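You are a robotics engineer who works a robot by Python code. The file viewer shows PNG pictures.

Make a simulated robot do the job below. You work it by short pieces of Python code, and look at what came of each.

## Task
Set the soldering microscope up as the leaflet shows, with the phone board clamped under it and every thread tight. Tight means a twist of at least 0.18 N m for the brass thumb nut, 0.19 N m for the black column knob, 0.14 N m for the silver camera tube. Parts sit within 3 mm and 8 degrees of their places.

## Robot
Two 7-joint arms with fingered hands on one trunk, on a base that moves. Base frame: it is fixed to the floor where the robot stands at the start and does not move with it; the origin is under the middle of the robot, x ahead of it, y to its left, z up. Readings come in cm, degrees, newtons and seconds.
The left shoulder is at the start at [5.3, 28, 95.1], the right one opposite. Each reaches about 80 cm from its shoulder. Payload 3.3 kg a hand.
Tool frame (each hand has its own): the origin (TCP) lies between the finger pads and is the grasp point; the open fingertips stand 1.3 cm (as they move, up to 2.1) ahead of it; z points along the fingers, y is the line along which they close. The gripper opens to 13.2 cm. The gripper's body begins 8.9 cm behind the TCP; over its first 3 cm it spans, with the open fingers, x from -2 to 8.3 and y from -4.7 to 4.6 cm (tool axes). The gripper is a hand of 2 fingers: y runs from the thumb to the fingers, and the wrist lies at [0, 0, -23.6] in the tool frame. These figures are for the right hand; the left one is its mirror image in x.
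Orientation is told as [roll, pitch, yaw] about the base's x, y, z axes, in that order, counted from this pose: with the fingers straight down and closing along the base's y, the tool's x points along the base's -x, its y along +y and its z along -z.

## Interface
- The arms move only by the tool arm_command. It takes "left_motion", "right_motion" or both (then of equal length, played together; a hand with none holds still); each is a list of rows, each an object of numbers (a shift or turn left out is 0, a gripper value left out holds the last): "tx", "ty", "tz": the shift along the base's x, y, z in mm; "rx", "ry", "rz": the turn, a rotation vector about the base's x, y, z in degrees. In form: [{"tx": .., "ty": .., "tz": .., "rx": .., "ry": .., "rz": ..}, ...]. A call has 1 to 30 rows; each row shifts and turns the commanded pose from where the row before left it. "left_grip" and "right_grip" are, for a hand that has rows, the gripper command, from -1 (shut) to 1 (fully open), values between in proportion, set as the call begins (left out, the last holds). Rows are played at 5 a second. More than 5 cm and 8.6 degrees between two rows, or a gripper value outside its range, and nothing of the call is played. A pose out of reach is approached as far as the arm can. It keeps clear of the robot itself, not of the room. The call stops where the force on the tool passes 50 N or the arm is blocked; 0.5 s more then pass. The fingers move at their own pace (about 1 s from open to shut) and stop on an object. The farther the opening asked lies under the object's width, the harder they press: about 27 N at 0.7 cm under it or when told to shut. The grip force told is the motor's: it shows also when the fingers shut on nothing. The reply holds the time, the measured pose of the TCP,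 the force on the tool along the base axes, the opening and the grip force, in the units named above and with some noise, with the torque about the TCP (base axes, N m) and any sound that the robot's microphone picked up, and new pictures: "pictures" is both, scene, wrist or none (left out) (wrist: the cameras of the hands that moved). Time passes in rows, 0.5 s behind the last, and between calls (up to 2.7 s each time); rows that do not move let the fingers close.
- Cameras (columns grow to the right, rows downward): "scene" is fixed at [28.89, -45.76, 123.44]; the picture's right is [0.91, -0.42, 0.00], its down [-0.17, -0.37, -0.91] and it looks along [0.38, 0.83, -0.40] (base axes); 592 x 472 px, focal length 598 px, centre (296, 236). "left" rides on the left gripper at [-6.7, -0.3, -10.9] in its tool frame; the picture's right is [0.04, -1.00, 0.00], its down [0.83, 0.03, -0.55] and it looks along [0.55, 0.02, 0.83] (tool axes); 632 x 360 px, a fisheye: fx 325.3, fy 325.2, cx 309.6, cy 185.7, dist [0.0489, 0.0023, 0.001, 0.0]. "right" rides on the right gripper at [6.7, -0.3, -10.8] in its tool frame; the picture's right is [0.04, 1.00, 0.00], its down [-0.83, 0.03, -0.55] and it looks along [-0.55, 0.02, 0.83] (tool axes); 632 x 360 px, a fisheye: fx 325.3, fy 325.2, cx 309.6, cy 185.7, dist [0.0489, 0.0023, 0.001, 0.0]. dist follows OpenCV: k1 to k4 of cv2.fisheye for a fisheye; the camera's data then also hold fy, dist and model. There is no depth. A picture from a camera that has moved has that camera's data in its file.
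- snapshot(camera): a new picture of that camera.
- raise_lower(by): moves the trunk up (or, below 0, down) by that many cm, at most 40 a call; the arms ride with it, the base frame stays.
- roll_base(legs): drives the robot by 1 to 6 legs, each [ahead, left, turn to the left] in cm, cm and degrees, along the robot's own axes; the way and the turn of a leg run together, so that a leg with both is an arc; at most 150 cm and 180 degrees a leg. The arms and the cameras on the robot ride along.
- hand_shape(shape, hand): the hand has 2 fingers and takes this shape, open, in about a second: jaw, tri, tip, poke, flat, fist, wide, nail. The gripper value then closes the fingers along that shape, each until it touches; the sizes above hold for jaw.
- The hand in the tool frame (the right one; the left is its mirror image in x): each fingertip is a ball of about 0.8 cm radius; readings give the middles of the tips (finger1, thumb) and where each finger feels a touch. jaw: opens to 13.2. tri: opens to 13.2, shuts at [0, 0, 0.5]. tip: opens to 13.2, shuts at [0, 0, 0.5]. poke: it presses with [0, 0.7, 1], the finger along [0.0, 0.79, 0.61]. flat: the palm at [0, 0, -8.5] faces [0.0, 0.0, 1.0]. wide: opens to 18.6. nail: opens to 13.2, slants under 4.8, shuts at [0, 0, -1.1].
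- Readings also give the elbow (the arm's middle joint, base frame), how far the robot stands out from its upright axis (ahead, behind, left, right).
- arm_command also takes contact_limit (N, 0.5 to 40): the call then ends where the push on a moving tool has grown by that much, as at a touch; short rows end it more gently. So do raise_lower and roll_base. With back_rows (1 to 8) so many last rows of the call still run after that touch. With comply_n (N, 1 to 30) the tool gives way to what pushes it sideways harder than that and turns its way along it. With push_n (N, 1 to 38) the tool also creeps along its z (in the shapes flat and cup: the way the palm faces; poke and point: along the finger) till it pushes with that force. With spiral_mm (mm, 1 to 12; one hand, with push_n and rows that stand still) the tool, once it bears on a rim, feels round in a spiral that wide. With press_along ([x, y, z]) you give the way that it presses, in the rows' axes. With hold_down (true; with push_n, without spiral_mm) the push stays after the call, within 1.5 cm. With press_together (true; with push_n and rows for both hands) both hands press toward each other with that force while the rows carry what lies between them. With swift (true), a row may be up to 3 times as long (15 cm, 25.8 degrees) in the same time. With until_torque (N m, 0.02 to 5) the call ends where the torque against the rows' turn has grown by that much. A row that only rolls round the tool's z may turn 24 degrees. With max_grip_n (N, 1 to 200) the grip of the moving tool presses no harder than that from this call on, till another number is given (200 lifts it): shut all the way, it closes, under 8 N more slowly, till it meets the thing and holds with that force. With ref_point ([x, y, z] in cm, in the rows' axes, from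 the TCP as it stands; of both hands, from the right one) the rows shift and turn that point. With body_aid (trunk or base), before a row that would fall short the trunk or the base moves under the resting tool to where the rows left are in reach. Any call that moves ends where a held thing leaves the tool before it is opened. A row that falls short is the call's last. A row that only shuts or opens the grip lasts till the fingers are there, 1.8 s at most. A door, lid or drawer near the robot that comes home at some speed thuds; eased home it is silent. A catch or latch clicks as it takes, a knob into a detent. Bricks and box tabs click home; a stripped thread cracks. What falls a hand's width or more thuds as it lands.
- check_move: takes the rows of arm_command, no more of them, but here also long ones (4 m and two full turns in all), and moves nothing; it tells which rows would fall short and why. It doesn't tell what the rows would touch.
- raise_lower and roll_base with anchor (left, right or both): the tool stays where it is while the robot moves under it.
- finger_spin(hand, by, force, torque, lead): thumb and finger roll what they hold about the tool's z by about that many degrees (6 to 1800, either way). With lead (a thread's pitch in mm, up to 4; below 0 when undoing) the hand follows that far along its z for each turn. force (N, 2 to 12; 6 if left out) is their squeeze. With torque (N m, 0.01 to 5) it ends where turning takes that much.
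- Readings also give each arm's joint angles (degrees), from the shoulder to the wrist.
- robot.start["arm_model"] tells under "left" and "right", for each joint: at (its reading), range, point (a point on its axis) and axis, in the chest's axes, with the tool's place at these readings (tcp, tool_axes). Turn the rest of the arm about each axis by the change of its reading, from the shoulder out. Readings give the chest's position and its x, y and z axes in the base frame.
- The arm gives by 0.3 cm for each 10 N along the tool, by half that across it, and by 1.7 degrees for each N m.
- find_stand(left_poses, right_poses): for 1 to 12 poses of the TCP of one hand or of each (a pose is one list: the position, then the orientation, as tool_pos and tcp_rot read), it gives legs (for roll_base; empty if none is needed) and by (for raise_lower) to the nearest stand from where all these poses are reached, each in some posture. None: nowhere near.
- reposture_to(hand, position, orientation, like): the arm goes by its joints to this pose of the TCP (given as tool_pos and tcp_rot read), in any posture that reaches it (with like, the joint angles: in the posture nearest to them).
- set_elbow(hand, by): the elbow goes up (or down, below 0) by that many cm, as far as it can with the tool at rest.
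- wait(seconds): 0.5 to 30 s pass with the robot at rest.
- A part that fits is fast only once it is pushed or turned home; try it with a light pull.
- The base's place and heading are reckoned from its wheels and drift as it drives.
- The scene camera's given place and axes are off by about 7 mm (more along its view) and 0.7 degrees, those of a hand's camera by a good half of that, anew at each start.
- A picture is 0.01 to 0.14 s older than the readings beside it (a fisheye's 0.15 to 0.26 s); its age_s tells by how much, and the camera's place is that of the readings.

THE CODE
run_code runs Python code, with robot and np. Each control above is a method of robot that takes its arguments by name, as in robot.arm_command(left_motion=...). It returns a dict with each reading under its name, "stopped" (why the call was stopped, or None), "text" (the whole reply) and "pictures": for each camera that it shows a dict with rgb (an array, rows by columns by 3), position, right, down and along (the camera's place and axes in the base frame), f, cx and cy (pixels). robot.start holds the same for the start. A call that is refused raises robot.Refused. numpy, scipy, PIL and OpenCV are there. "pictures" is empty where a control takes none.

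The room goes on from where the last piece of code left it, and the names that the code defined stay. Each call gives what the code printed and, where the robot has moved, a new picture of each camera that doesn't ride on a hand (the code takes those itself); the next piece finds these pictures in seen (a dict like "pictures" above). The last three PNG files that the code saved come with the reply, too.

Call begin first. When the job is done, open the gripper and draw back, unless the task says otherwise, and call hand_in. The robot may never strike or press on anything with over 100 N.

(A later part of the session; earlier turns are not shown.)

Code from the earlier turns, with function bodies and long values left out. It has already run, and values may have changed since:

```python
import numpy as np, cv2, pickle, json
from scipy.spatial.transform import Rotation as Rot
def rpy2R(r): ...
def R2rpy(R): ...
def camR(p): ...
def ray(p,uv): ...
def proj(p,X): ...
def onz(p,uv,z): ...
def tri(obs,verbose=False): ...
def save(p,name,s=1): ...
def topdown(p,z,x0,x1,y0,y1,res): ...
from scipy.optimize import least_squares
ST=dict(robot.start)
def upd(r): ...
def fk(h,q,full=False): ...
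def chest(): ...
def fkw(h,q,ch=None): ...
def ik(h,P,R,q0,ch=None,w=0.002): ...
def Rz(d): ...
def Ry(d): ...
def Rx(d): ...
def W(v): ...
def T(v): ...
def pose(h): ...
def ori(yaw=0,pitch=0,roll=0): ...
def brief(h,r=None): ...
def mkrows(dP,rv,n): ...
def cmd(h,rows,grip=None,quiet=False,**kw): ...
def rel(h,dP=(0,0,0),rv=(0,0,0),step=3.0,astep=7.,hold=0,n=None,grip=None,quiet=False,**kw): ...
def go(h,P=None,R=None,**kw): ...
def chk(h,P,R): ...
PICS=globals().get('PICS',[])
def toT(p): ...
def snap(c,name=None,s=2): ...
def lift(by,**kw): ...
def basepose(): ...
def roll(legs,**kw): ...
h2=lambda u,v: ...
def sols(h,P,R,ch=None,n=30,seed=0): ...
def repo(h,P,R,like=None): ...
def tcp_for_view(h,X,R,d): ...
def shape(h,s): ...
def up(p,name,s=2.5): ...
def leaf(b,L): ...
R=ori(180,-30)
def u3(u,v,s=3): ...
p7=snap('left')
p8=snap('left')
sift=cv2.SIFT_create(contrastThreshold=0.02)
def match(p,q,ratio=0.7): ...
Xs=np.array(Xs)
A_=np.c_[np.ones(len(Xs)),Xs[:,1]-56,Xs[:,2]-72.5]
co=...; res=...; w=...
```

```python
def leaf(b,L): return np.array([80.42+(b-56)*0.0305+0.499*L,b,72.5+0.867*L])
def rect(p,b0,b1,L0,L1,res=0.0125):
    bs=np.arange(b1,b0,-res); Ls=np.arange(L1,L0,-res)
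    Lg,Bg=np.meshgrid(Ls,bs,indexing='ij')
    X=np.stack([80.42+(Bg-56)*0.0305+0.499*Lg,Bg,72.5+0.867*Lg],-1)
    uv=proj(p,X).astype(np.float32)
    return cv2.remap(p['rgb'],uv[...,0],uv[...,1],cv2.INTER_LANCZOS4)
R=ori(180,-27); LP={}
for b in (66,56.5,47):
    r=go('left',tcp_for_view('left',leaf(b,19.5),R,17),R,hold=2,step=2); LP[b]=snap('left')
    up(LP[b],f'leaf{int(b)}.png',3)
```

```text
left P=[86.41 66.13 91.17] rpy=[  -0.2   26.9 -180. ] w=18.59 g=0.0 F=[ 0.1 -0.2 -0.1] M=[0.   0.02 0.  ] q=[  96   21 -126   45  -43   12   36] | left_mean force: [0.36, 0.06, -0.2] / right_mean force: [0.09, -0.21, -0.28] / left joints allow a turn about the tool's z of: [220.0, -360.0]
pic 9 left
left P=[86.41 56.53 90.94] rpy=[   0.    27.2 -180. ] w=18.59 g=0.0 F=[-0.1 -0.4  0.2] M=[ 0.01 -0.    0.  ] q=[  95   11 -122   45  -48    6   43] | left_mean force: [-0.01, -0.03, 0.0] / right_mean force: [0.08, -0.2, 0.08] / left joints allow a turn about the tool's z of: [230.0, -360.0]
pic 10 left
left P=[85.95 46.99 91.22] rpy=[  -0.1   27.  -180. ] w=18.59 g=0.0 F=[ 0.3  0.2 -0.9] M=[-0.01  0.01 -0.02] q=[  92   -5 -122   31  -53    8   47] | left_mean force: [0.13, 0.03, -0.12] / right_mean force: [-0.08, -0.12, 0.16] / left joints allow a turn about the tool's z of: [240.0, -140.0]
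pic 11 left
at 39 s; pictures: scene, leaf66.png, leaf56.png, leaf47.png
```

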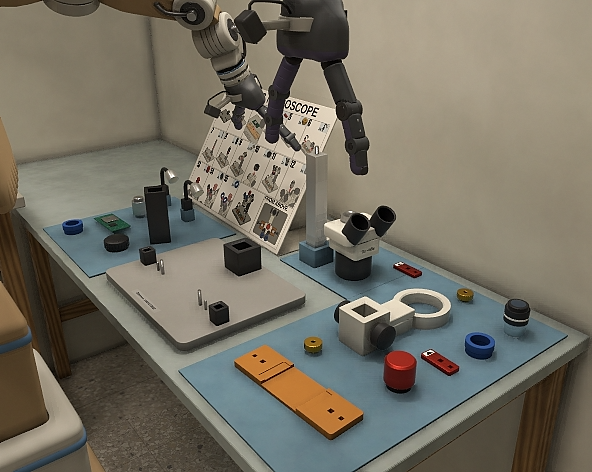

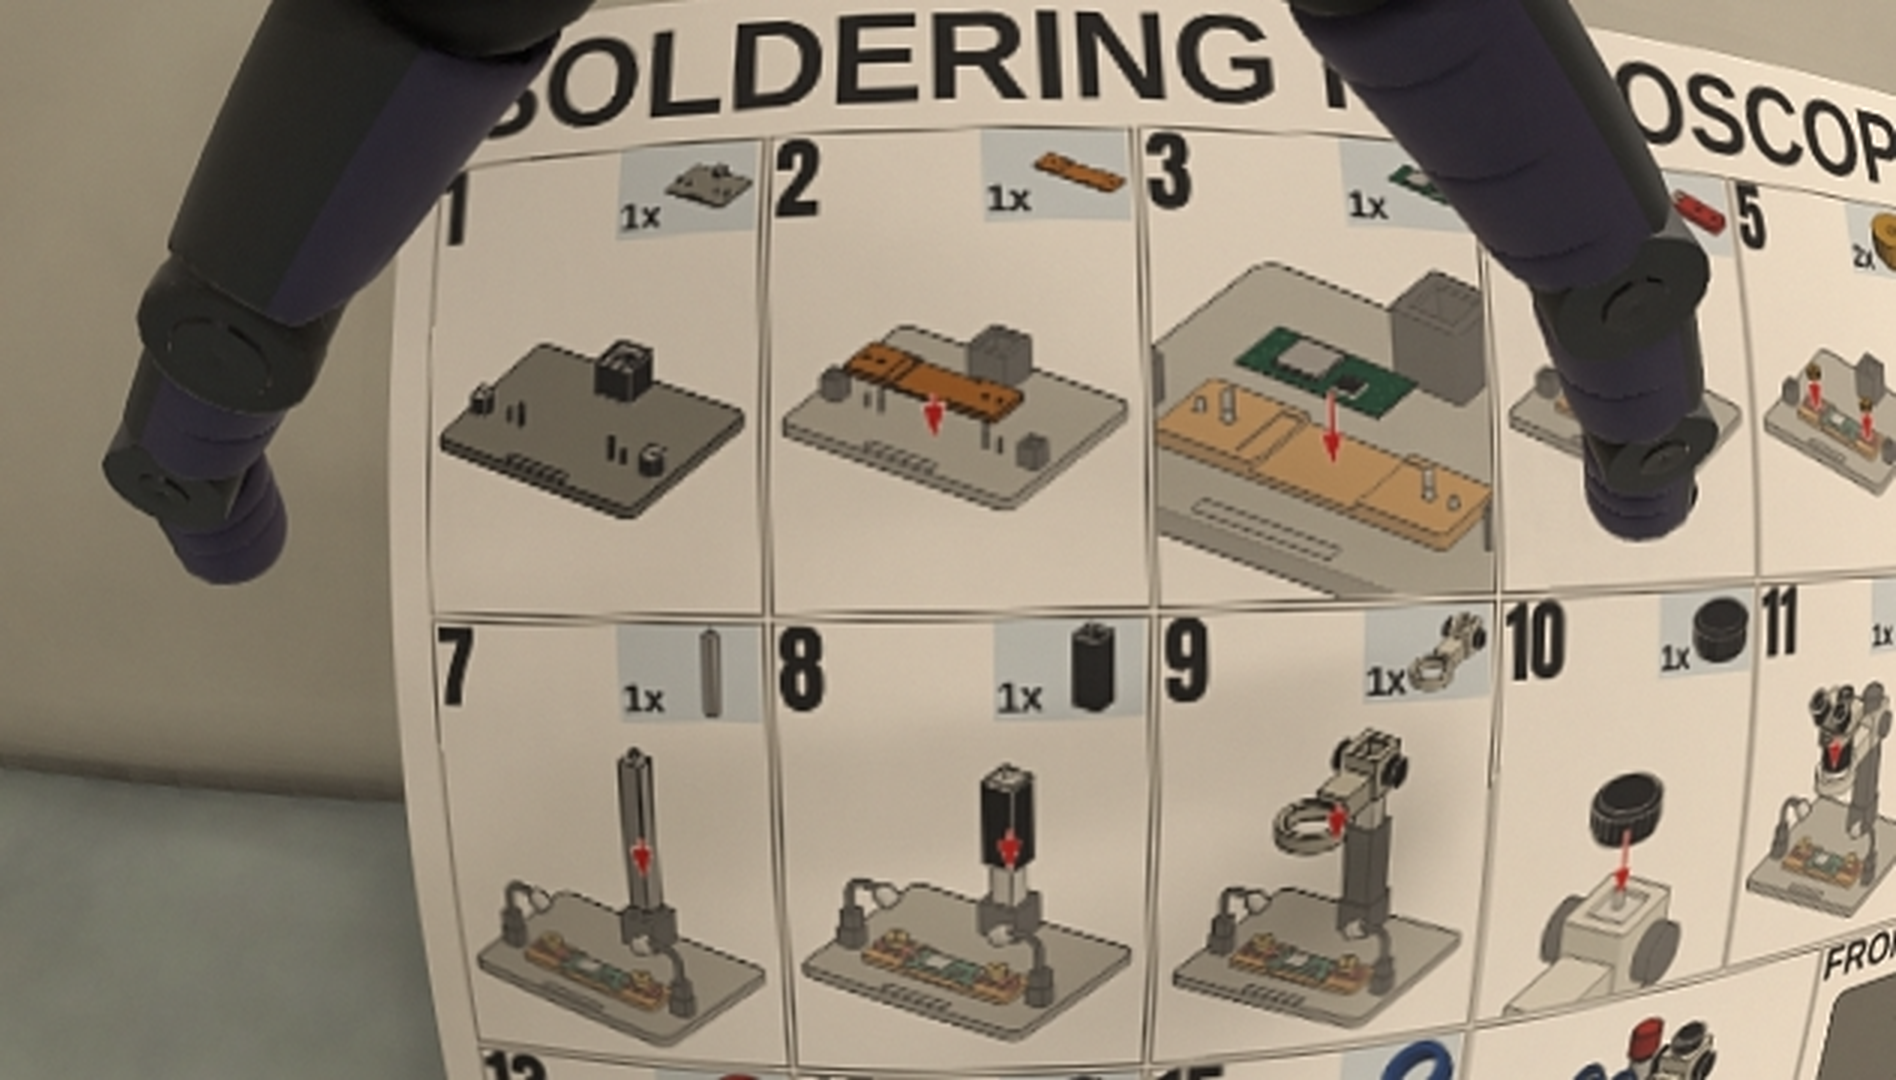

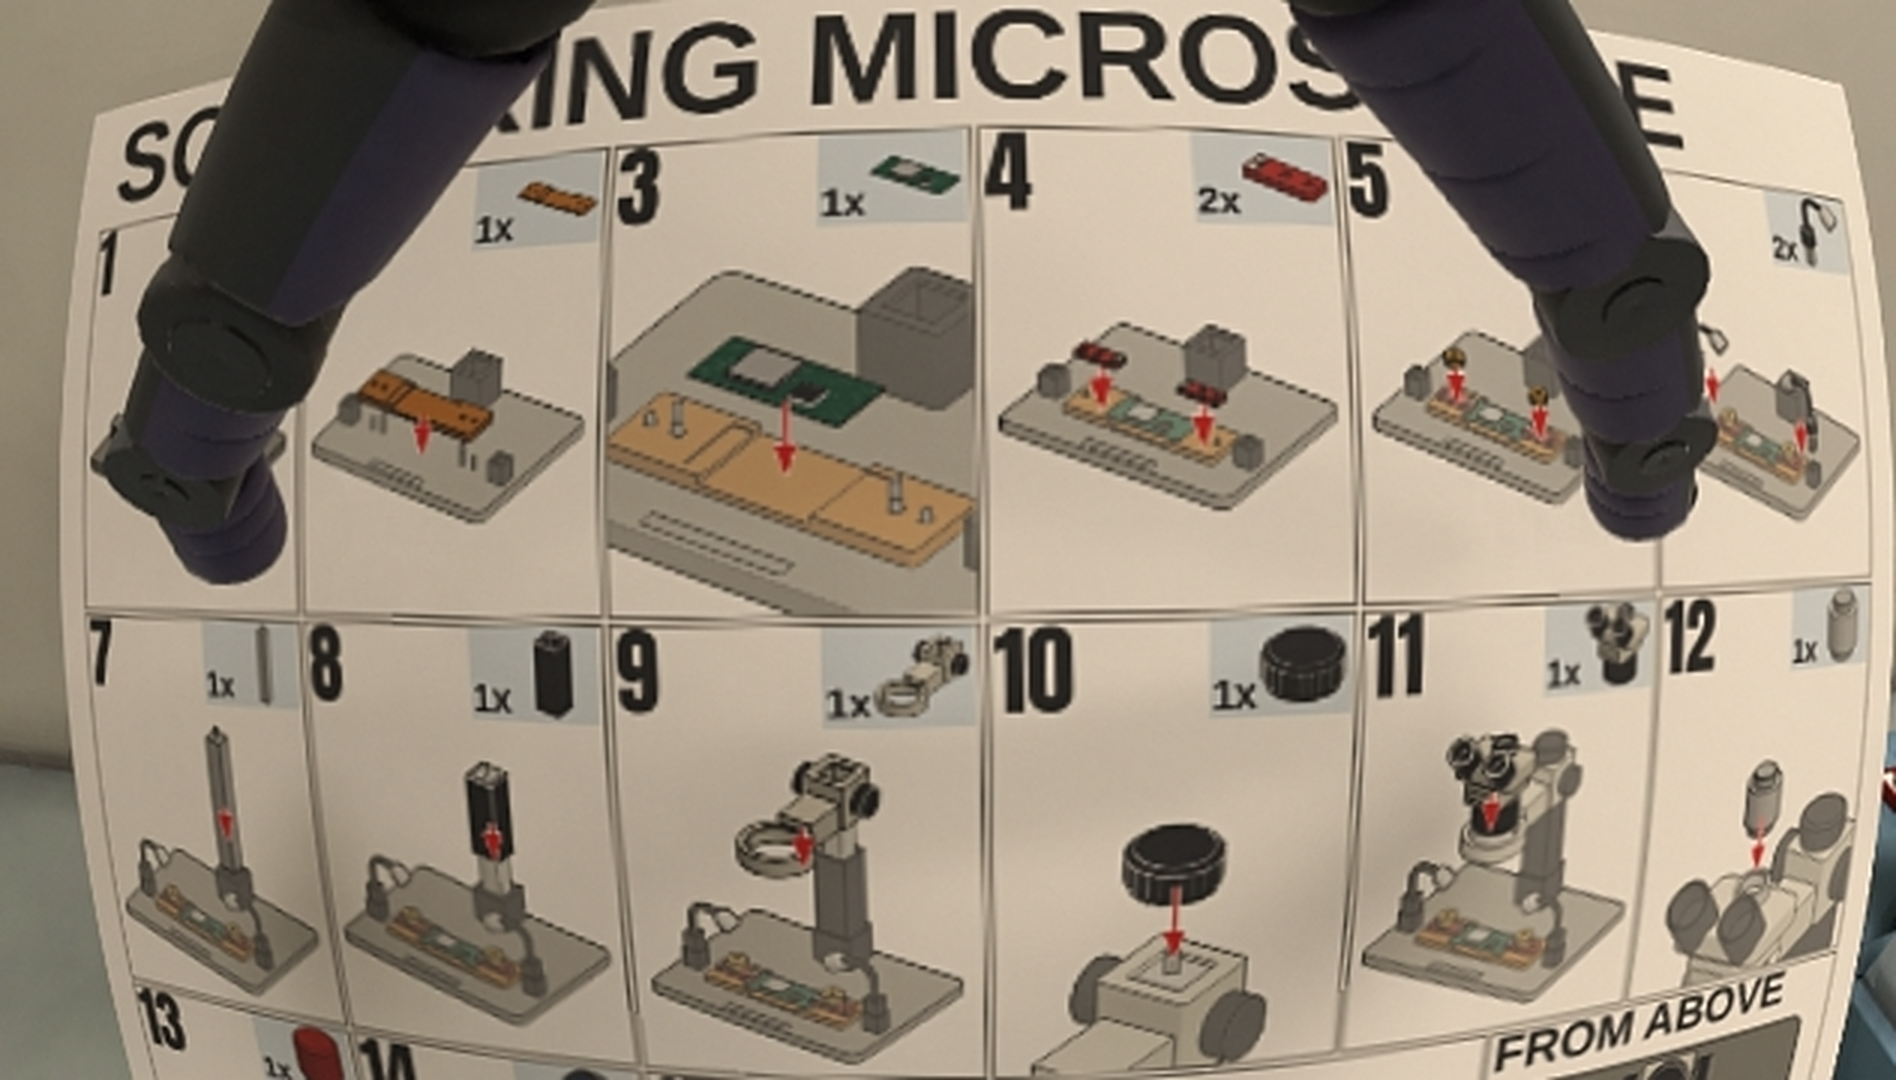

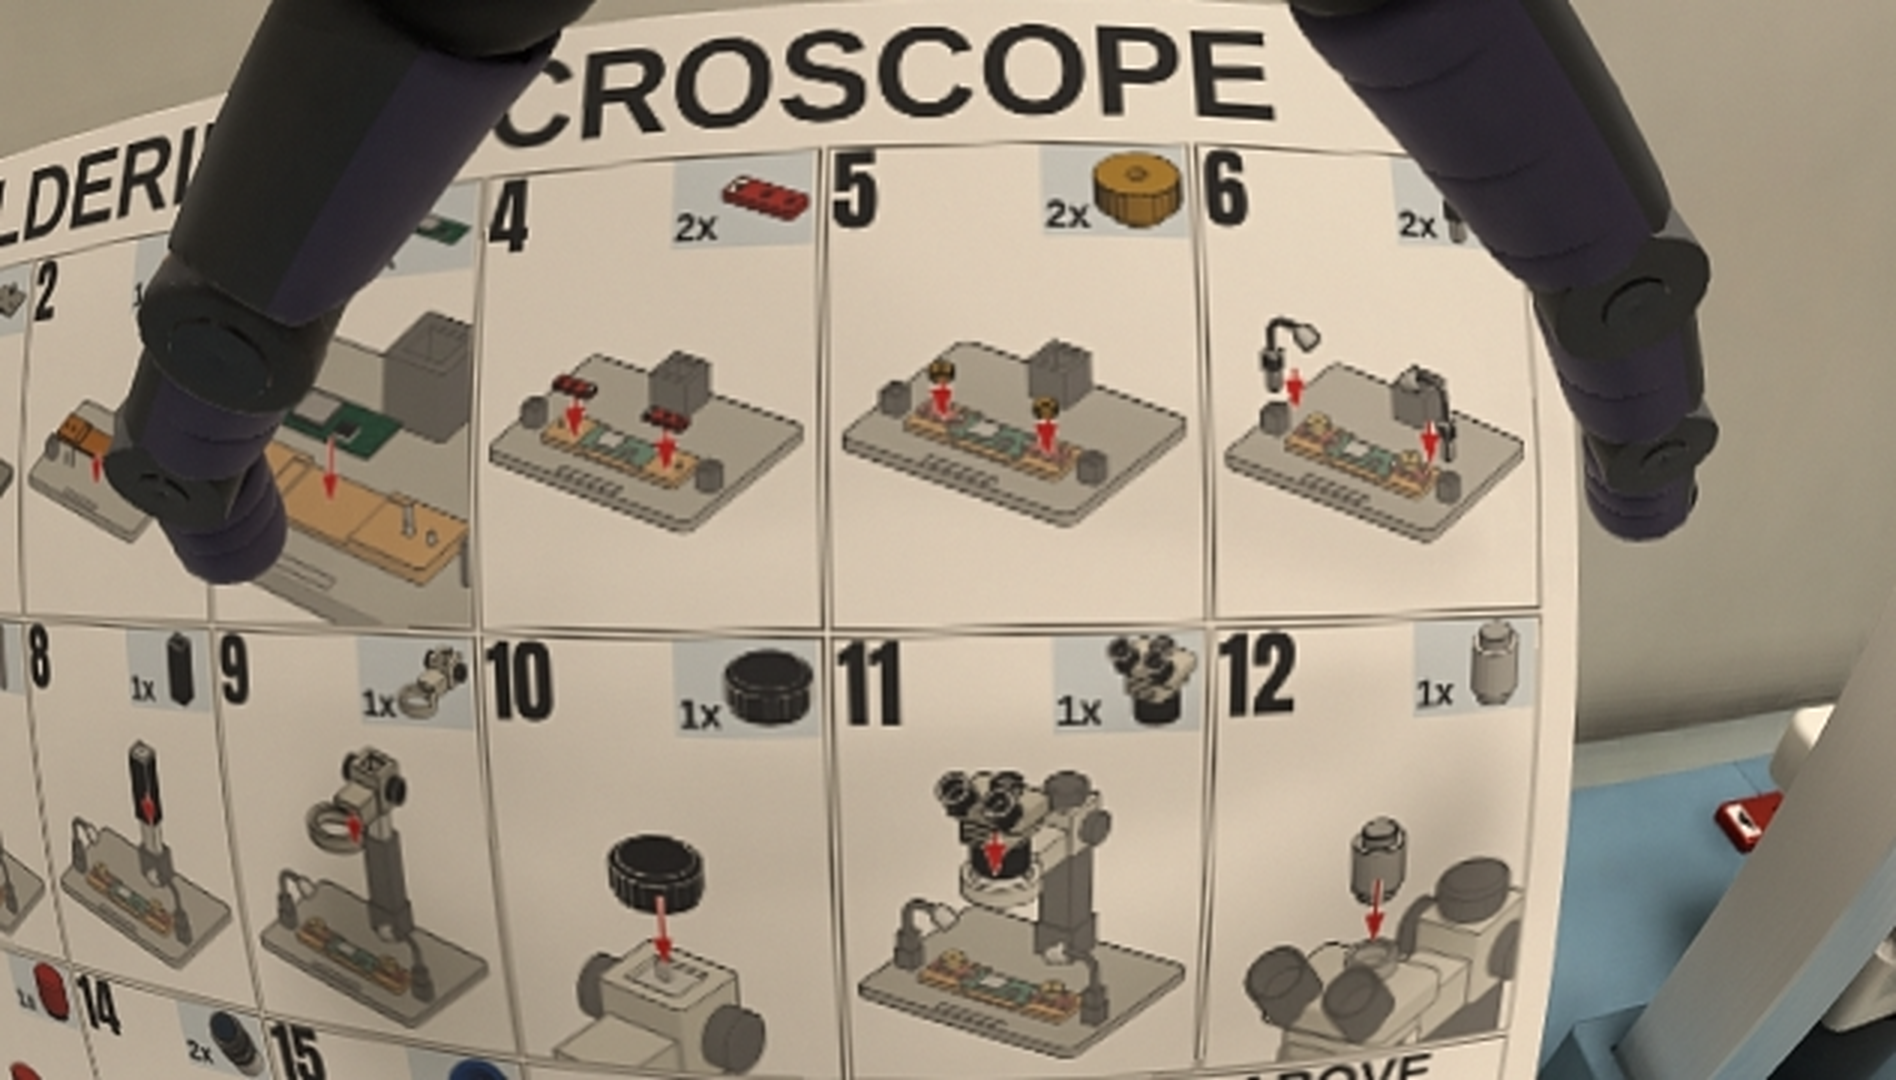

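```python
R=ori(180,-8)
for b in (46,56,66):
    P=tcp_for_view('left',leaf(b,7.5),R,21); print(P)
    r=go('left',P,R,hold=2,step=2); LP[('b',b)]=snap('left')
save(rect(LP[('b',46)],35,57,0,10),'a.png'); save(rect(LP[('b',66)],55,78,0,10),'b.png'); save(rect(LP[56.5],49,64,17,27,0.009),'c.png')
```

```text
[78.13 46.12 84.9 ]
left P=[77.83 46.23 84.9 ] rpy=[   0.4    8.1 -179.9] w=18.59 g=0.1 F=[ 0.  -0.7 -0.4] M=[-0.04 -0.02  0.03] q=[  88  -12 -144   28  -49   37   59] | left_mean force: [-0.24, -0.15, 0.18] / right_mean force: [0.19, -0.14, -0.08] / left joints allow a turn about the tool's z of: [220.0, -110.0]
pic 12 left
[78.44 56.12 84.9 ]
left P=[78.62 56.19 84.94] rpy=[   0.     7.8 -179.9] w=18.59 g=0.0 F=[-0.  -0.6  0.5] M=[ 0.02 -0.    0.  ] q=[  90    2 -139   34  -50   32   48] | left_mean force: [0.06, 0.14, 0.15] / right_mean force: [-0.09, 0.22, 0.16] / left joints allow a turn about the tool's z of: [230.0, -130.0]
pic 13 left
[78.74 66.12 84.9 ]
left P=[78.82 66.06 84.93] rpy=[ -0.6   7.9 179.9] w=18.59 g=0.0 F=[-0.2 -0.6 -1.4] M=[ 0.02  0.02 -0.01] q=[  90   12 -140   32  -49   35   37] | left_mean force: [-0.12, 0.03, -0.26] / right_mean force: [0.21, -0.13, 0.1] / left joints allow a turn about the tool's z of: [210.0, -140.0]
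pic 14 left
at 45 s; pictures: scene, a.png, b.png, c.png
```

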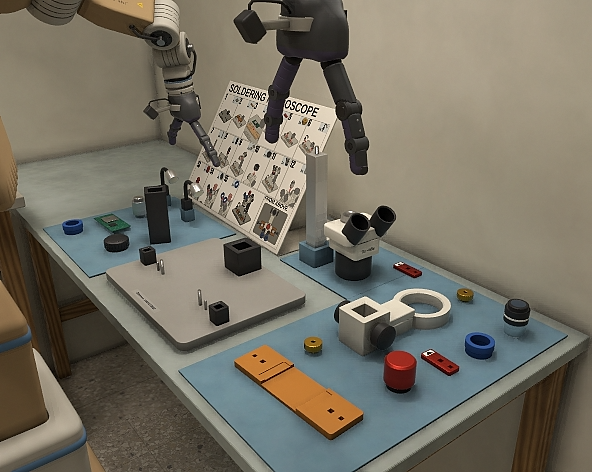

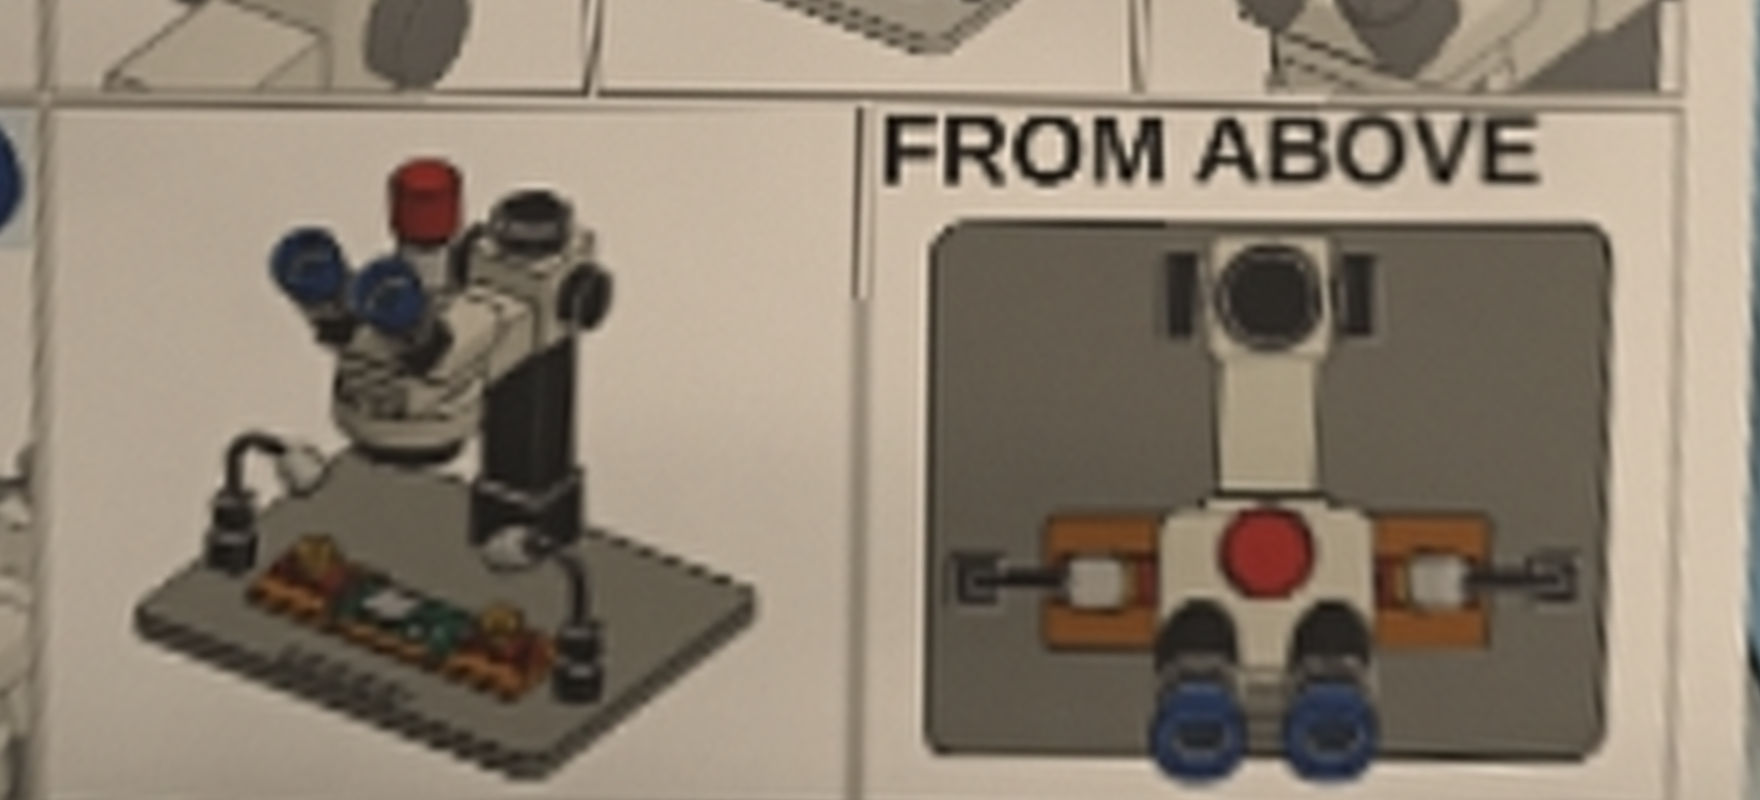

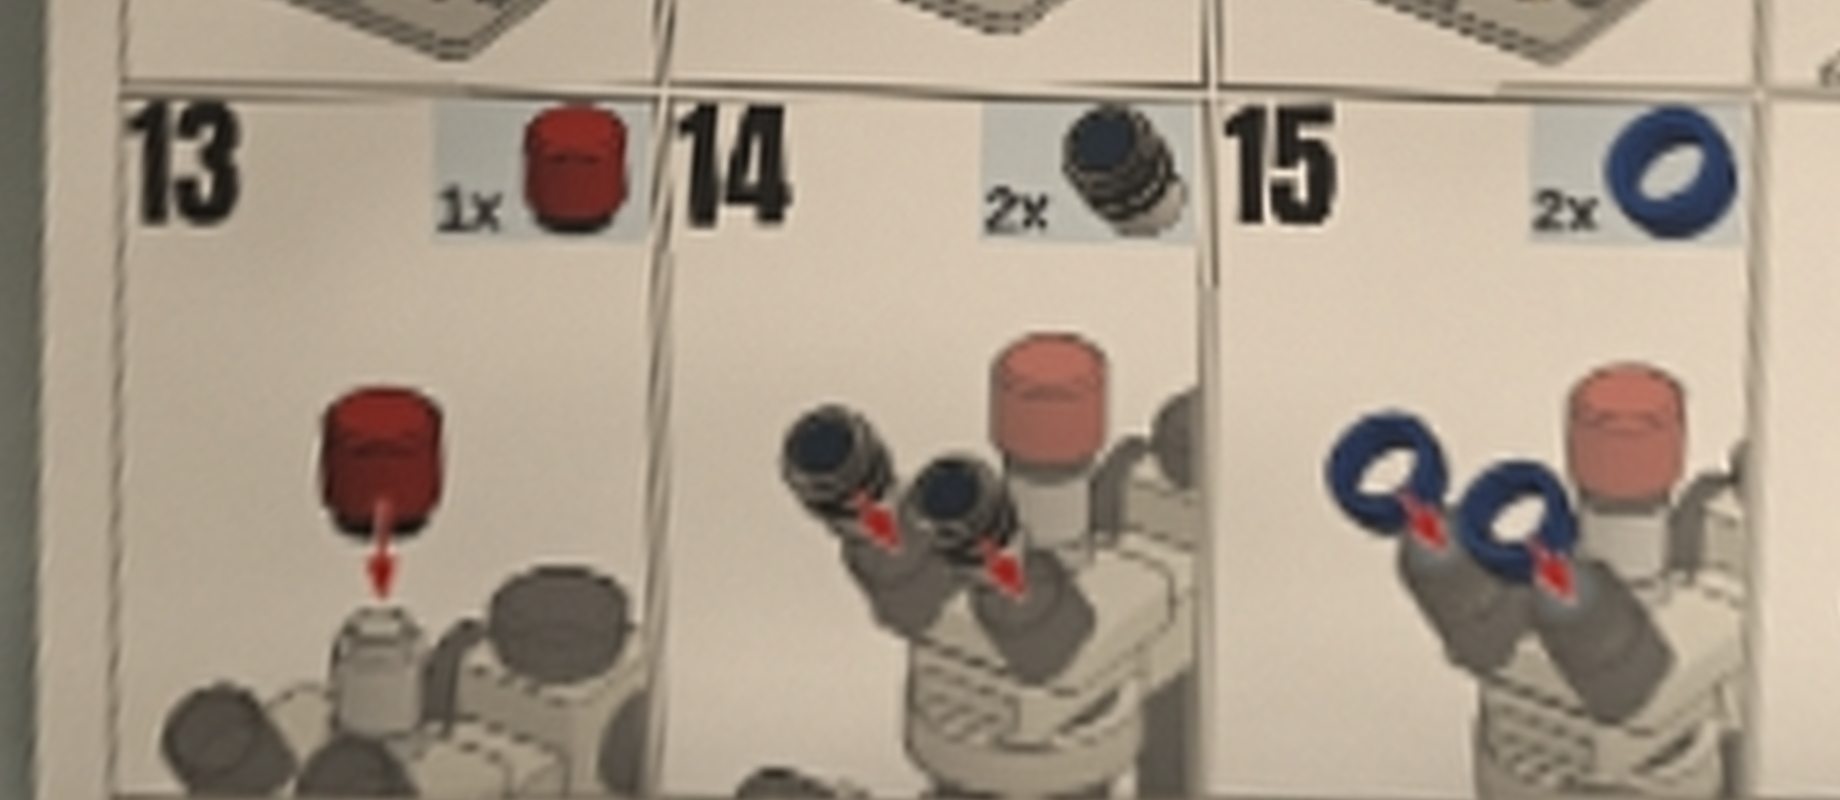

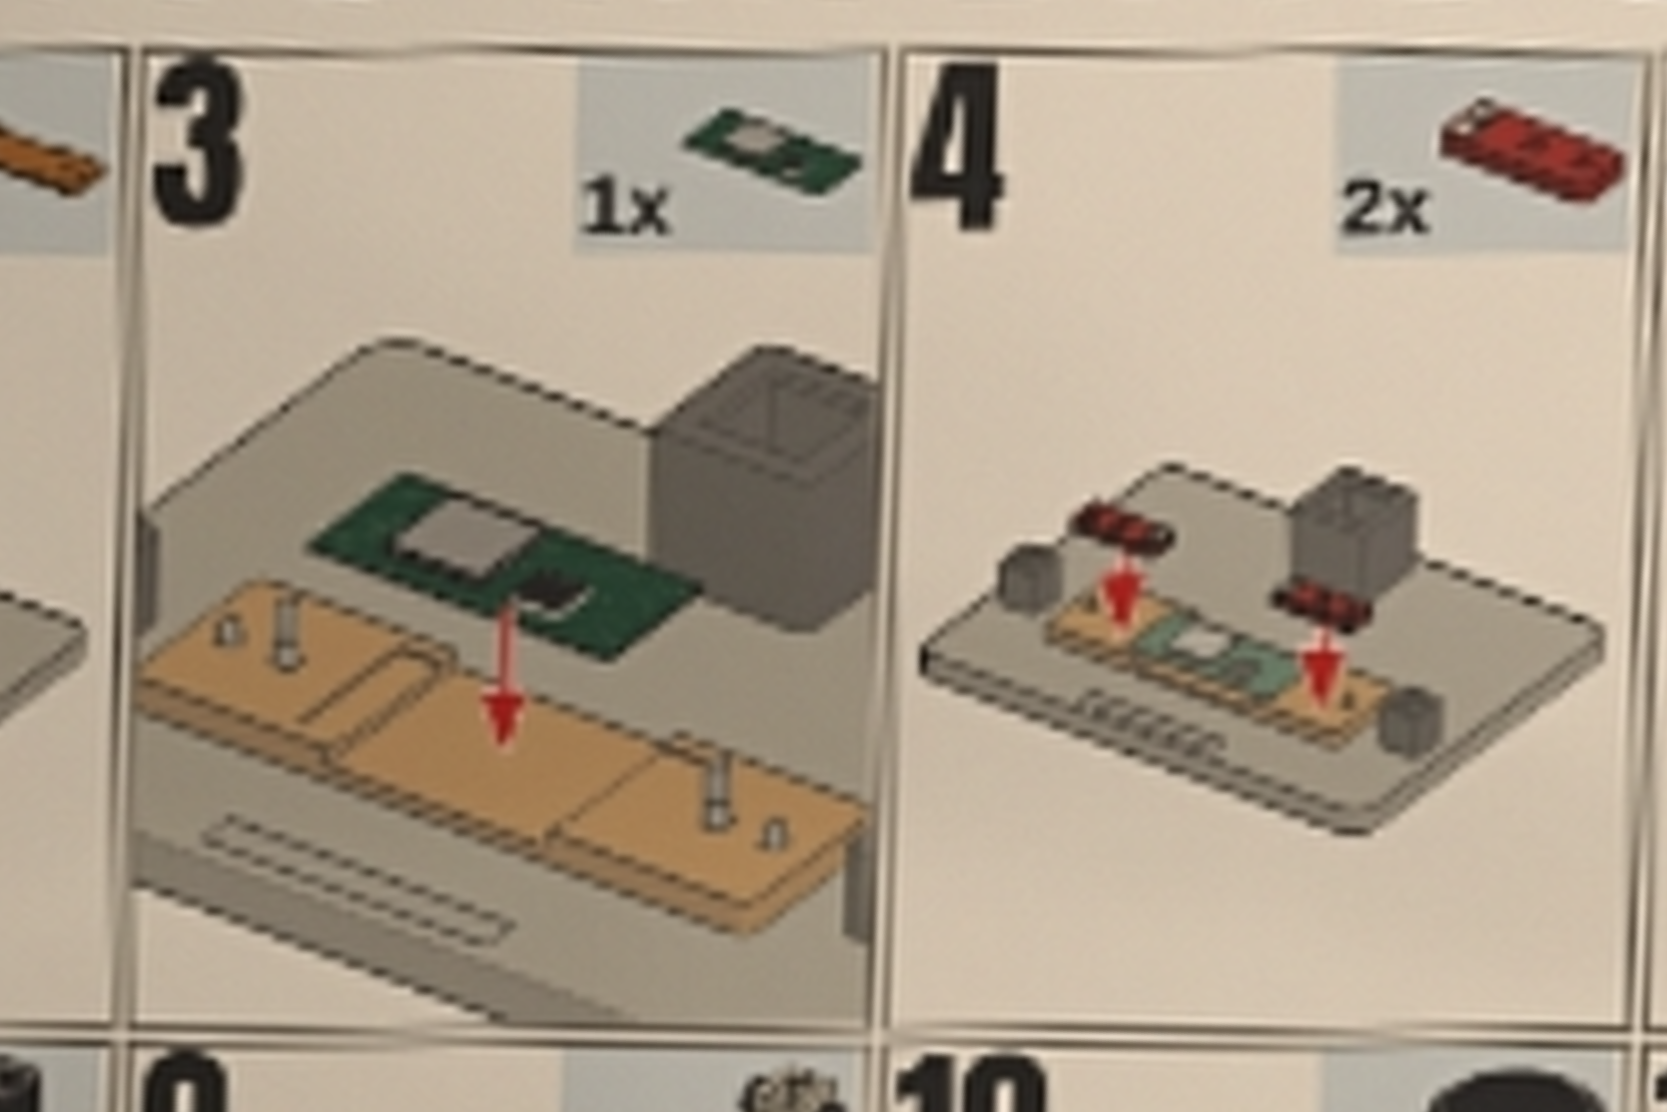

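```python
r=go('left',[72,56,97],ori(180,-10),hold=3)
a=[];b=[]
for i in range(8):
    r=upd(robot.wait(seconds=0.5)); a.append(np.r_[r['left_tool_pos'],r['left_tcp_rot'],r['left_joint angles'],r['chest position']])
    p=robot.snapshot(camera='left')['pictures']['left']; b.append(np.r_[p['position'],np.array(p['along'])*57.3])
print(np.array(a)); print(np.array(b))
b=[]
for i in range(4):
    s=robot.snapshot(camera='left'); p=s['pictures']['left']; b.append(np.r_[p['position'],np.array(p['along'])*57.3])
print(np.array(b)); print(s['text'],s['taken'])
```

```text
left P=[72.1  55.98 97.18] rpy=[   0.4    9.8 -179.7] w=18.6 g=0.0 F=[ 1.2 -0.7 -0.2] M=[0.   0.05 0.04] q=[ 108   24 -112   80  -72   10   56] | left_mean force: [-0.26, 0.08, 0.18] / right_mean force: [0.24, 0.03, 0.16] / left joints allow a turn about the tool's z of: [240.0, -120.0]
[[  57.78   70.66   97.2     0.4     9.9  -166.8   107.9    24.1  -111.6    80.1   -72.1     9.5    56.4    15.12   35.84  123.15]
 [  57.78   70.67   97.2     0.4     9.9  -166.8   107.9    24.1  -111.6    80.1   -72.1     9.5    56.4    15.12   35.84  123.15]
 [  57.78   70.66   97.19    0.4     9.9  -166.8   107.9    24.1  -111.6    80.1   -72.1     9.5    56.4    15.12   35.84  123.15]
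 [  57.78   70.66   97.2     0.4     9.9  -166.8   107.9    24.1  -111.6    80.1   -72.1     9.5    56.4    15.12   35.84  123.15]
 [  57.78   70.66   97.2     0.4     9.9  -166.8   107.9    24.1  -111.6    80.1   -72.1     9.5    56.4    15.12   35.84  123.15]
 [  57.78   70.66   97.19    0.4     9.9  -166.8   107.9    24.1  -111.6    80.1   -72.1     9.5    56.4    15.12   35.84  123.15]
 [  57.78   70.66   97.19    0.4     9.9  -166.8   107.9    24.1  -111.6    80.1   -72.1     9.5    56.4    15.12   35.84  123.15]
 [  57.78   70.66   97.19    0.4     9.9  -166.8   107.9    24.1  -111.6    80.1   -72.1     9.5    56.4    15.12   35.84  123.15]]
[[ 49.57  69.17 106.6   38.83   7.3  -41.5 ]
 [ 49.57  69.17 106.6   38.83   7.3  -41.5 ]
 [ 49.57  69.17 106.6   38.83   7.3  -41.5 ]
 [ 49.57  69.17 106.6   38.83   7.3  -41.5 ]
 [ 49.57  69.17 106.6   38.83   7.29 -41.5 ]
 [ 49.57  69.17 106.6   38.83   7.3  -41.5 ]
 [ 49.57  69.17 106.6   38.83   7.3  -41.5 ]
 [ 49.57  69.17 106.6   38.83   7.3  -41.5 ]]
[[ 49.57  69.17 106.6   38.83   7.3  -41.5 ]
 [ 49.57  69.17 106.6   38.83   7.3  -41.5 ]
 [ 49.57  69.17 106.6   38.83   7.3  -41.5 ]
 [ 49.57  69.17 106.6   38.83   7.3  -41.5 ]]
taken
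at 52 s; pictures: scene
```

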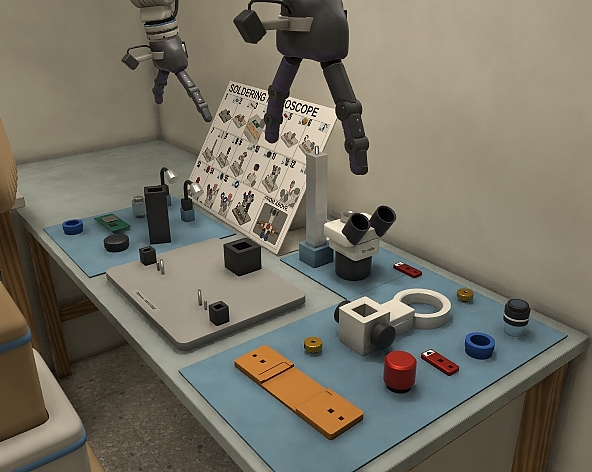

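```python
tgt=np.array([72,56,97.]); Rt=ori(180,-10)
for i in range(4):
    r=go('left',tgt,Rt,hold=1,quiet=True); P,R=pose('left'); print(P-tgt,Rot.from_matrix(R@Rt.T).as_rotvec(degrees=True), T(ST['chest position']))
print('steps of 0.5 mm')
for ax in (0,1):
  for i in range(4):
    d=np.zeros(3); d[ax]=0.05
    r=rel('left',d,hold=1,quiet=True); P,R=pose('left'); print(P-tgt,Rot.from_matrix(R@Rt.T).as_rotvec(degrees=True))
print('zero rows')
for i in range(2):
    r=rel('left',[0,0,0],hold=1,quiet=True); P,R=pose('left'); print(P-tgt,Rot.from_matrix(R@Rt.T).as_rotvec(degrees=True))
```

```text
[-0.09  0.02 -0.16] [-0.  -0.2 -0.4] [ 22.74  31.56 123.15]
[ 0.02 -0.01 -0.  ] [ 0.1  -0.1   0.12] [ 22.74  31.56 123.15]
[-0.04 -0.05  0.01] [ 0.1  -0.1   0.02] [ 22.74  31.56 123.15]
[-0.04 -0.03 -0.  ] [ 0.1  -0.1   0.12] [ 22.74  31.56 123.15]
steps of 0.5 mm
[ 0.04 -0.02 -0.03] [ 0.1  -0.1   0.12]
[ 0.14  0.03 -0.04] [ 0.1  -0.1   0.12]
[ 0.14  0.02 -0.04] [ 0.1  -0.1   0.12]
[ 0.19 -0.17 -0.11] [ 0.1  -0.1   0.12]
[ 0.25  0.02 -0.14] [ 0.1  -0.1   0.12]
[ 0.29  0.02 -0.19] [-0.2   0.3   0.07]
[ 0.28  0.15 -0.13] [-0.2   0.3   0.07]
[ 0.22  0.13 -0.05] [-0.2   0.3   0.07]
zero rows
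[ 0.22  0.13 -0.06] [-0.2   0.3   0.07]
[ 0.22  0.12 -0.06] [-0.2   0.3   0.07]
at 59 s; pictures: scene
```

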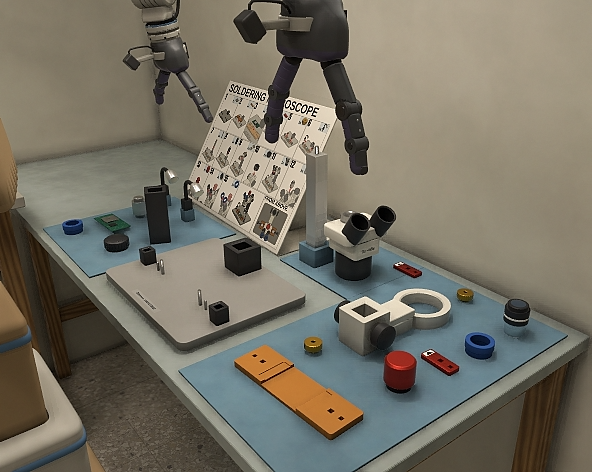

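```python
r=go('left',[76,56,94],ori(180,-20),hold=2)
ref=snap('left')
def feats(p):
    if 'kp' not in p:
        g=cv2.resize(cv2.cvtColor(p['rgb'],cv2.COLOR_RGB2GRAY),None,fx=2,fy=2,interpolation=cv2.INTER_CUBIC)
        k,d=sift.detectAndCompute(g,None); p['kp']=(np.array([x.pt for x in k])+.25)/2-.5+0.0; p['de']=d
    return p['kp'],p['de']
def midx(p,q,ratio=0.75):
    k1,d1=feats(p);k2,d2=feats(q); m=cv2.BFMatcher().knnMatch(d1,d2,k=2)
    return np.array([(a.queryIdx,a.trainIdx) for a,b in m if a.distance<ratio*b.distance]).reshape(-1,2)
def onleaf(p,uv):
    n=np.array([1,-0.0305,-0.5753]); d=ray(p,uv); o=p['position']; t=(n@leaf(56,0)-n@o)/(n@d); return o+t*d
def withpose(p,x):
    q=dict(p); q['position']=p['position']+x[:3]; M=Rot.from_rotvec(x[3:6],degrees=True).as_matrix()
    for k in('right','down','along'): q[k]=M@p[k]
    return q
def pnp(ref,q):
    m=midx(ref,q); X=np.array([onleaf(ref,u) for u in ref['kp'][m[:,0]]]); uv=q['kp'][m[:,1]]
    u0=ref['kp'][m[:,0]]
    ok=(X[:,1]>38)&(X[:,1]<75)&(X[:,2]>75)&(X[:,2]<95)&(u0[:,0]>150)&(u0[:,0]<440)&(np.linalg.norm(proj(q,X)-uv,axis=1)<8)
    s=least_squares(lambda x:(proj(withpose(q,x),X[ok])-uv[ok]).ravel(),np.zeros(6),loss='soft_l1',f_scale=0.2)
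    return s.x
def tcp_of(p,h='left'):
    # TCP from the camera pose, nominal mount
    Rm=camR(ref)@ref['pose'][1]; R=camR(p).T@Rm; off=ref['pose'][1].T@(ref['position']-ref['pose'][0])
    return p['position']-R@off,R
P0,R0_=tcp_of(ref); cum=np.zeros(3)
for d in [(0.05,0,0)]*4+[(0,0.05,0)]*4+[(0,0,0.3)]*2+[(0,-0.2,0),(-0.2,0,0),(0,0,-0.6)]:
    cum+=d; r=rel('left',d,hold=2,quiet=True); q=snap('left'); x=pnp(ref,q)
    Pr,Rr=tcp_of(q); Pv,Rv=tcp_of(withpose(q,x))
    rv=lambda R:Rot.from_matrix(R@R0_.T).as_rotvec(degrees=True)
    print('cmd',cum,'read',Pr-P0,rv(Rr),'vis',Pv-P0,rv(Rv))
```

```text
left P=[75.87 56.06 93.74] rpy=[  -0.3   19.7 -180. ] w=18.6 g=0.1 F=[ 1.1  0.2 -0.2] M=[0.04 0.01 0.  ] q=[ 103   25 -113   81  -63   -3   56] | left_mean force: [0.46, -0.11, -0.16] / right_mean force: [0.05, 0.0, 0.13] / left joints allow a turn about the tool's z of: [240.0, -130.0]
pic 15 left
pic 16 left
cmd [0.05 0.   0.  ] read [0.06 0.03 0.05] [-0.07  0.06 -0.09] vis [ 0.13 -0.04 -0.05] [-0.08 -0.25 -0.06]
pic 17 left
cmd [0.1 0.  0. ] read [0.07 0.05 0.06] [-0.08  0.04 -0.08] vis [ 0.13 -0.03 -0.04] [-0.08 -0.28 -0.07]
pic 18 left
cmd [0.15 0.   0.  ] read [ 0.27 -0.03  0.04] [-0.02  0.06  0.07] vis [ 0.21 -0.03  0.05] [-0.06 -0.22 -0.04]
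pic 19 left
cmd [0.2 0.  0. ] read [ 0.27 -0.03  0.06] [-0.15 -0.08  0.08] vis [ 0.26 -0.02 -0.01] [-0.06 -0.29 -0.06]
pic 20 left
cmd [0.2  0.05 0.  ] read [ 0.27 -0.03  0.07] [-0.15 -0.09  0.09] vis [ 0.26 -0.02 -0.01] [-0.06 -0.29 -0.06]
pic 21 left
cmd [0.2 0.1 0. ] read [0.36 0.11 0.  ] [-0.07 -0.07  0.04] vis [ 0.25  0.06 -0.04] [-0.05 -0.27 -0.04]
pic 22 left
cmd [0.2  0.15 0.  ] read [0.34 0.19 0.18] [-0.1  -0.12 -0.02] vis [0.22 0.14 0.03] [-0.06 -0.27 -0.06]
pic 23 left
cmd [0.2 0.2 0. ] read [0.34 0.15 0.14] [-0.15 -0.06 -0.03] vis [0.31 0.15 0.11] [-0.04 -0.23 -0.03]
pic 24 left
cmd [0.2 0.2 0.3] read [0.31 0.23 0.51] [-0.06 -0.    0.02] vis [0.21 0.13 0.38] [-0.07 -0.31 -0.05]
pic 25 left
cmd [0.2 0.2 0.6] read [0.37 0.04 0.7 ] [-0.08 -0.1  -0.02] vis [0.21 0.06 0.64] [-0.07 -0.29 -0.04]
pic 26 left
cmd [0.2 0.  0.6] read [ 0.44 -0.16  0.82] [-0.1  -0.02  0.07] vis [ 0.28 -0.02  0.62] [-0.06 -0.3  -0.05]
pic 27 left
cmd [0.  0.  0.6] read [0.13 0.06 0.76] [-0.17 -0.05  0.04] vis [ 0.07 -0.04  0.66] [-0.06 -0.24 -0.03]
pic 28 left
cmd [0. 0. 0.] read [ 0.14 -0.01  0.03] [-0.11 -0.05  0.02] vis [ 0.06 -0.1   0.08] [-0.04 -0.24 -0.06]
at 69 s; pictures: scene
```

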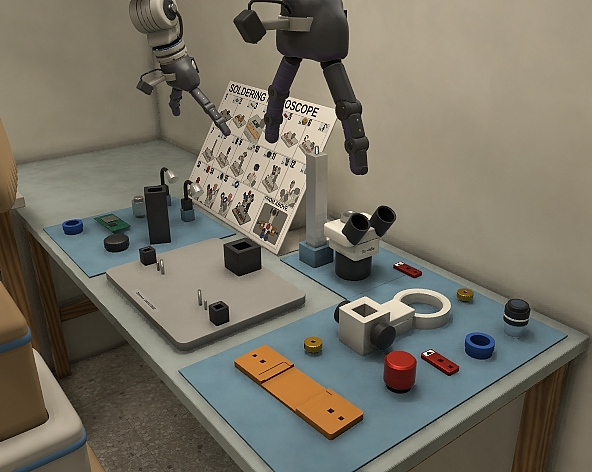

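```python
shape('left','jaw')
CAL={'left':list(range(6,16)),'right':[]}
r=go('left',[76,56,99],ori(180,-50),hold=3)
def rollz(h,deg,**kw):
    P,R=pose(h); return rel(h,(0,0,0),R[:,2]*deg,astep=kw.pop('astep',15),**kw)
CAL['left'].append(snap('left')['id'])
for d in (45,45,45,45,-225,-40):
    r=rollz('left',d,hold=3)
    CAL['left'].append(snap('left')['id'])
    if r['stopped']: break
ims=[PICS[i]['rgb'] for i in CAL['left'][-6:]]
save(np.vstack([np.hstack(ims[:3]),np.hstack(ims[3:])]),'m.png')
```

```text
left P=[75.83 55.98 93.92] rpy=[   0.    19.8 -180. ] w=13.2 g=0.0 F=[-0.1 -0.1 -0.3] M=[-0.01 -0.04  0.01] q=[ 103   25 -112   81  -63   -4   56]
[[0.0, 7.47, 0.5], [-0.03, -7.56, 0.48]]
left P=[76.12 56.1  99.22] rpy=[  -0.2   50.1 -180. ] w=13.21 g=0.0 F=[-0.1 -0.4 -0.4] M=[-0.03 -0.02  0.03] q=[ 105   36 -115  113  -54  -45   69] | left_mean force: [0.1, 0.35, 0.43] / right_mean force: [0.24, 0.26, 0.11] / left joints allow a turn about the tool's z of: [250.0, -120.0]
pic 29 left
left P=[76.14 55.97 99.17] rpy=[-40.5  32.6 122.2] w=13.21 g=0.0 F=[ 0.3 -0.5  0.1] M=[-0.01 -0.01 -0.02] q=[ 109   34 -124  114  -48  -44   26] | left_mean force: [0.12, -0.21, -0.12] / right_mean force: [-0.05, 0.03, -0.09] / left joints allow a turn about the tool's z of: [210.0, -160.0]
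pic 30 left
left P=[76.2  56.05 99.07] rpy=[-50.2   0.2  89.8] w=13.21 g=0.0 F=[0.  0.2 0.3] M=[ 0.01 -0.02  0.  ] q=[ 111   34 -125  114  -47  -43  -19] | left_mean force: [-0.14, 0.33, 0.04] / right_mean force: [-0.3, -0.04, 0.22] / left joints allow a turn about the tool's z of: [160.0, -210.0]
pic 31 left
left P=[76.21 56.15 99.13] rpy=[-40.3 -33.1  57.4] w=13.21 g=0.1 F=[0.1 0.6 0.4] M=[ 0.01 -0.01 -0.01] q=[ 112   32 -127  114  -47  -42  -62] | left_mean force: [-0.06, -0.19, 0.08] / right_mean force: [-0.27, 0.12, 0.08] / left joints allow a turn about the tool's z of: [120.0, -260.0]
pic 32 left
left P=[76.18 55.87 98.91] rpy=[  0.3 -50.1  -0.4] w=13.21 g=0.1 F=[ 0.2 -0.5  0.2] M=[ 0.01 -0.   -0.01] q=[ 110   33 -125  114  -48  -43 -108] | left_mean force: [-0.1, 0.48, 0.22] / right_mean force: [-0.34, 0.12, -0.14] / left joints allow a turn about the tool's z of: [70.0, -300.0]
pic 33 left
left P=[76.16 56.13 99.04] rpy=[  40.1   32.8 -122.9] w=13.21 g=0.0 F=[ 0.1 -0.3 -0.7] M=[ 0.01  0.01 -0.01] q=[ 80  41 -82 111 -68 -52 100] | left_mean force: [0.26, -0.29, 0.33] / right_mean force: [0.06, -0.25, -0.16] / left joints allow a turn about the tool's z of: [300.0, -80.0]
pic 34 left
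left P=[76.25 56.05 98.9 ] rpy=[ 49.7   3.9 -93.3] w=13.21 g=0.1 F=[ 0.5 -0.   0.6] M=[-0.02 -0.02  0.02] q=[ 75  40 -73 110 -72 -54 137] | left_mean force: [0.06, -0.02, 0.34] / right_mean force: [0.33, -0.13, -0.2] / left joints allow a turn about the tool's z of: [340.0, -50.0]
pic 35 left
at 82 s; pictures: scene, m.png
```

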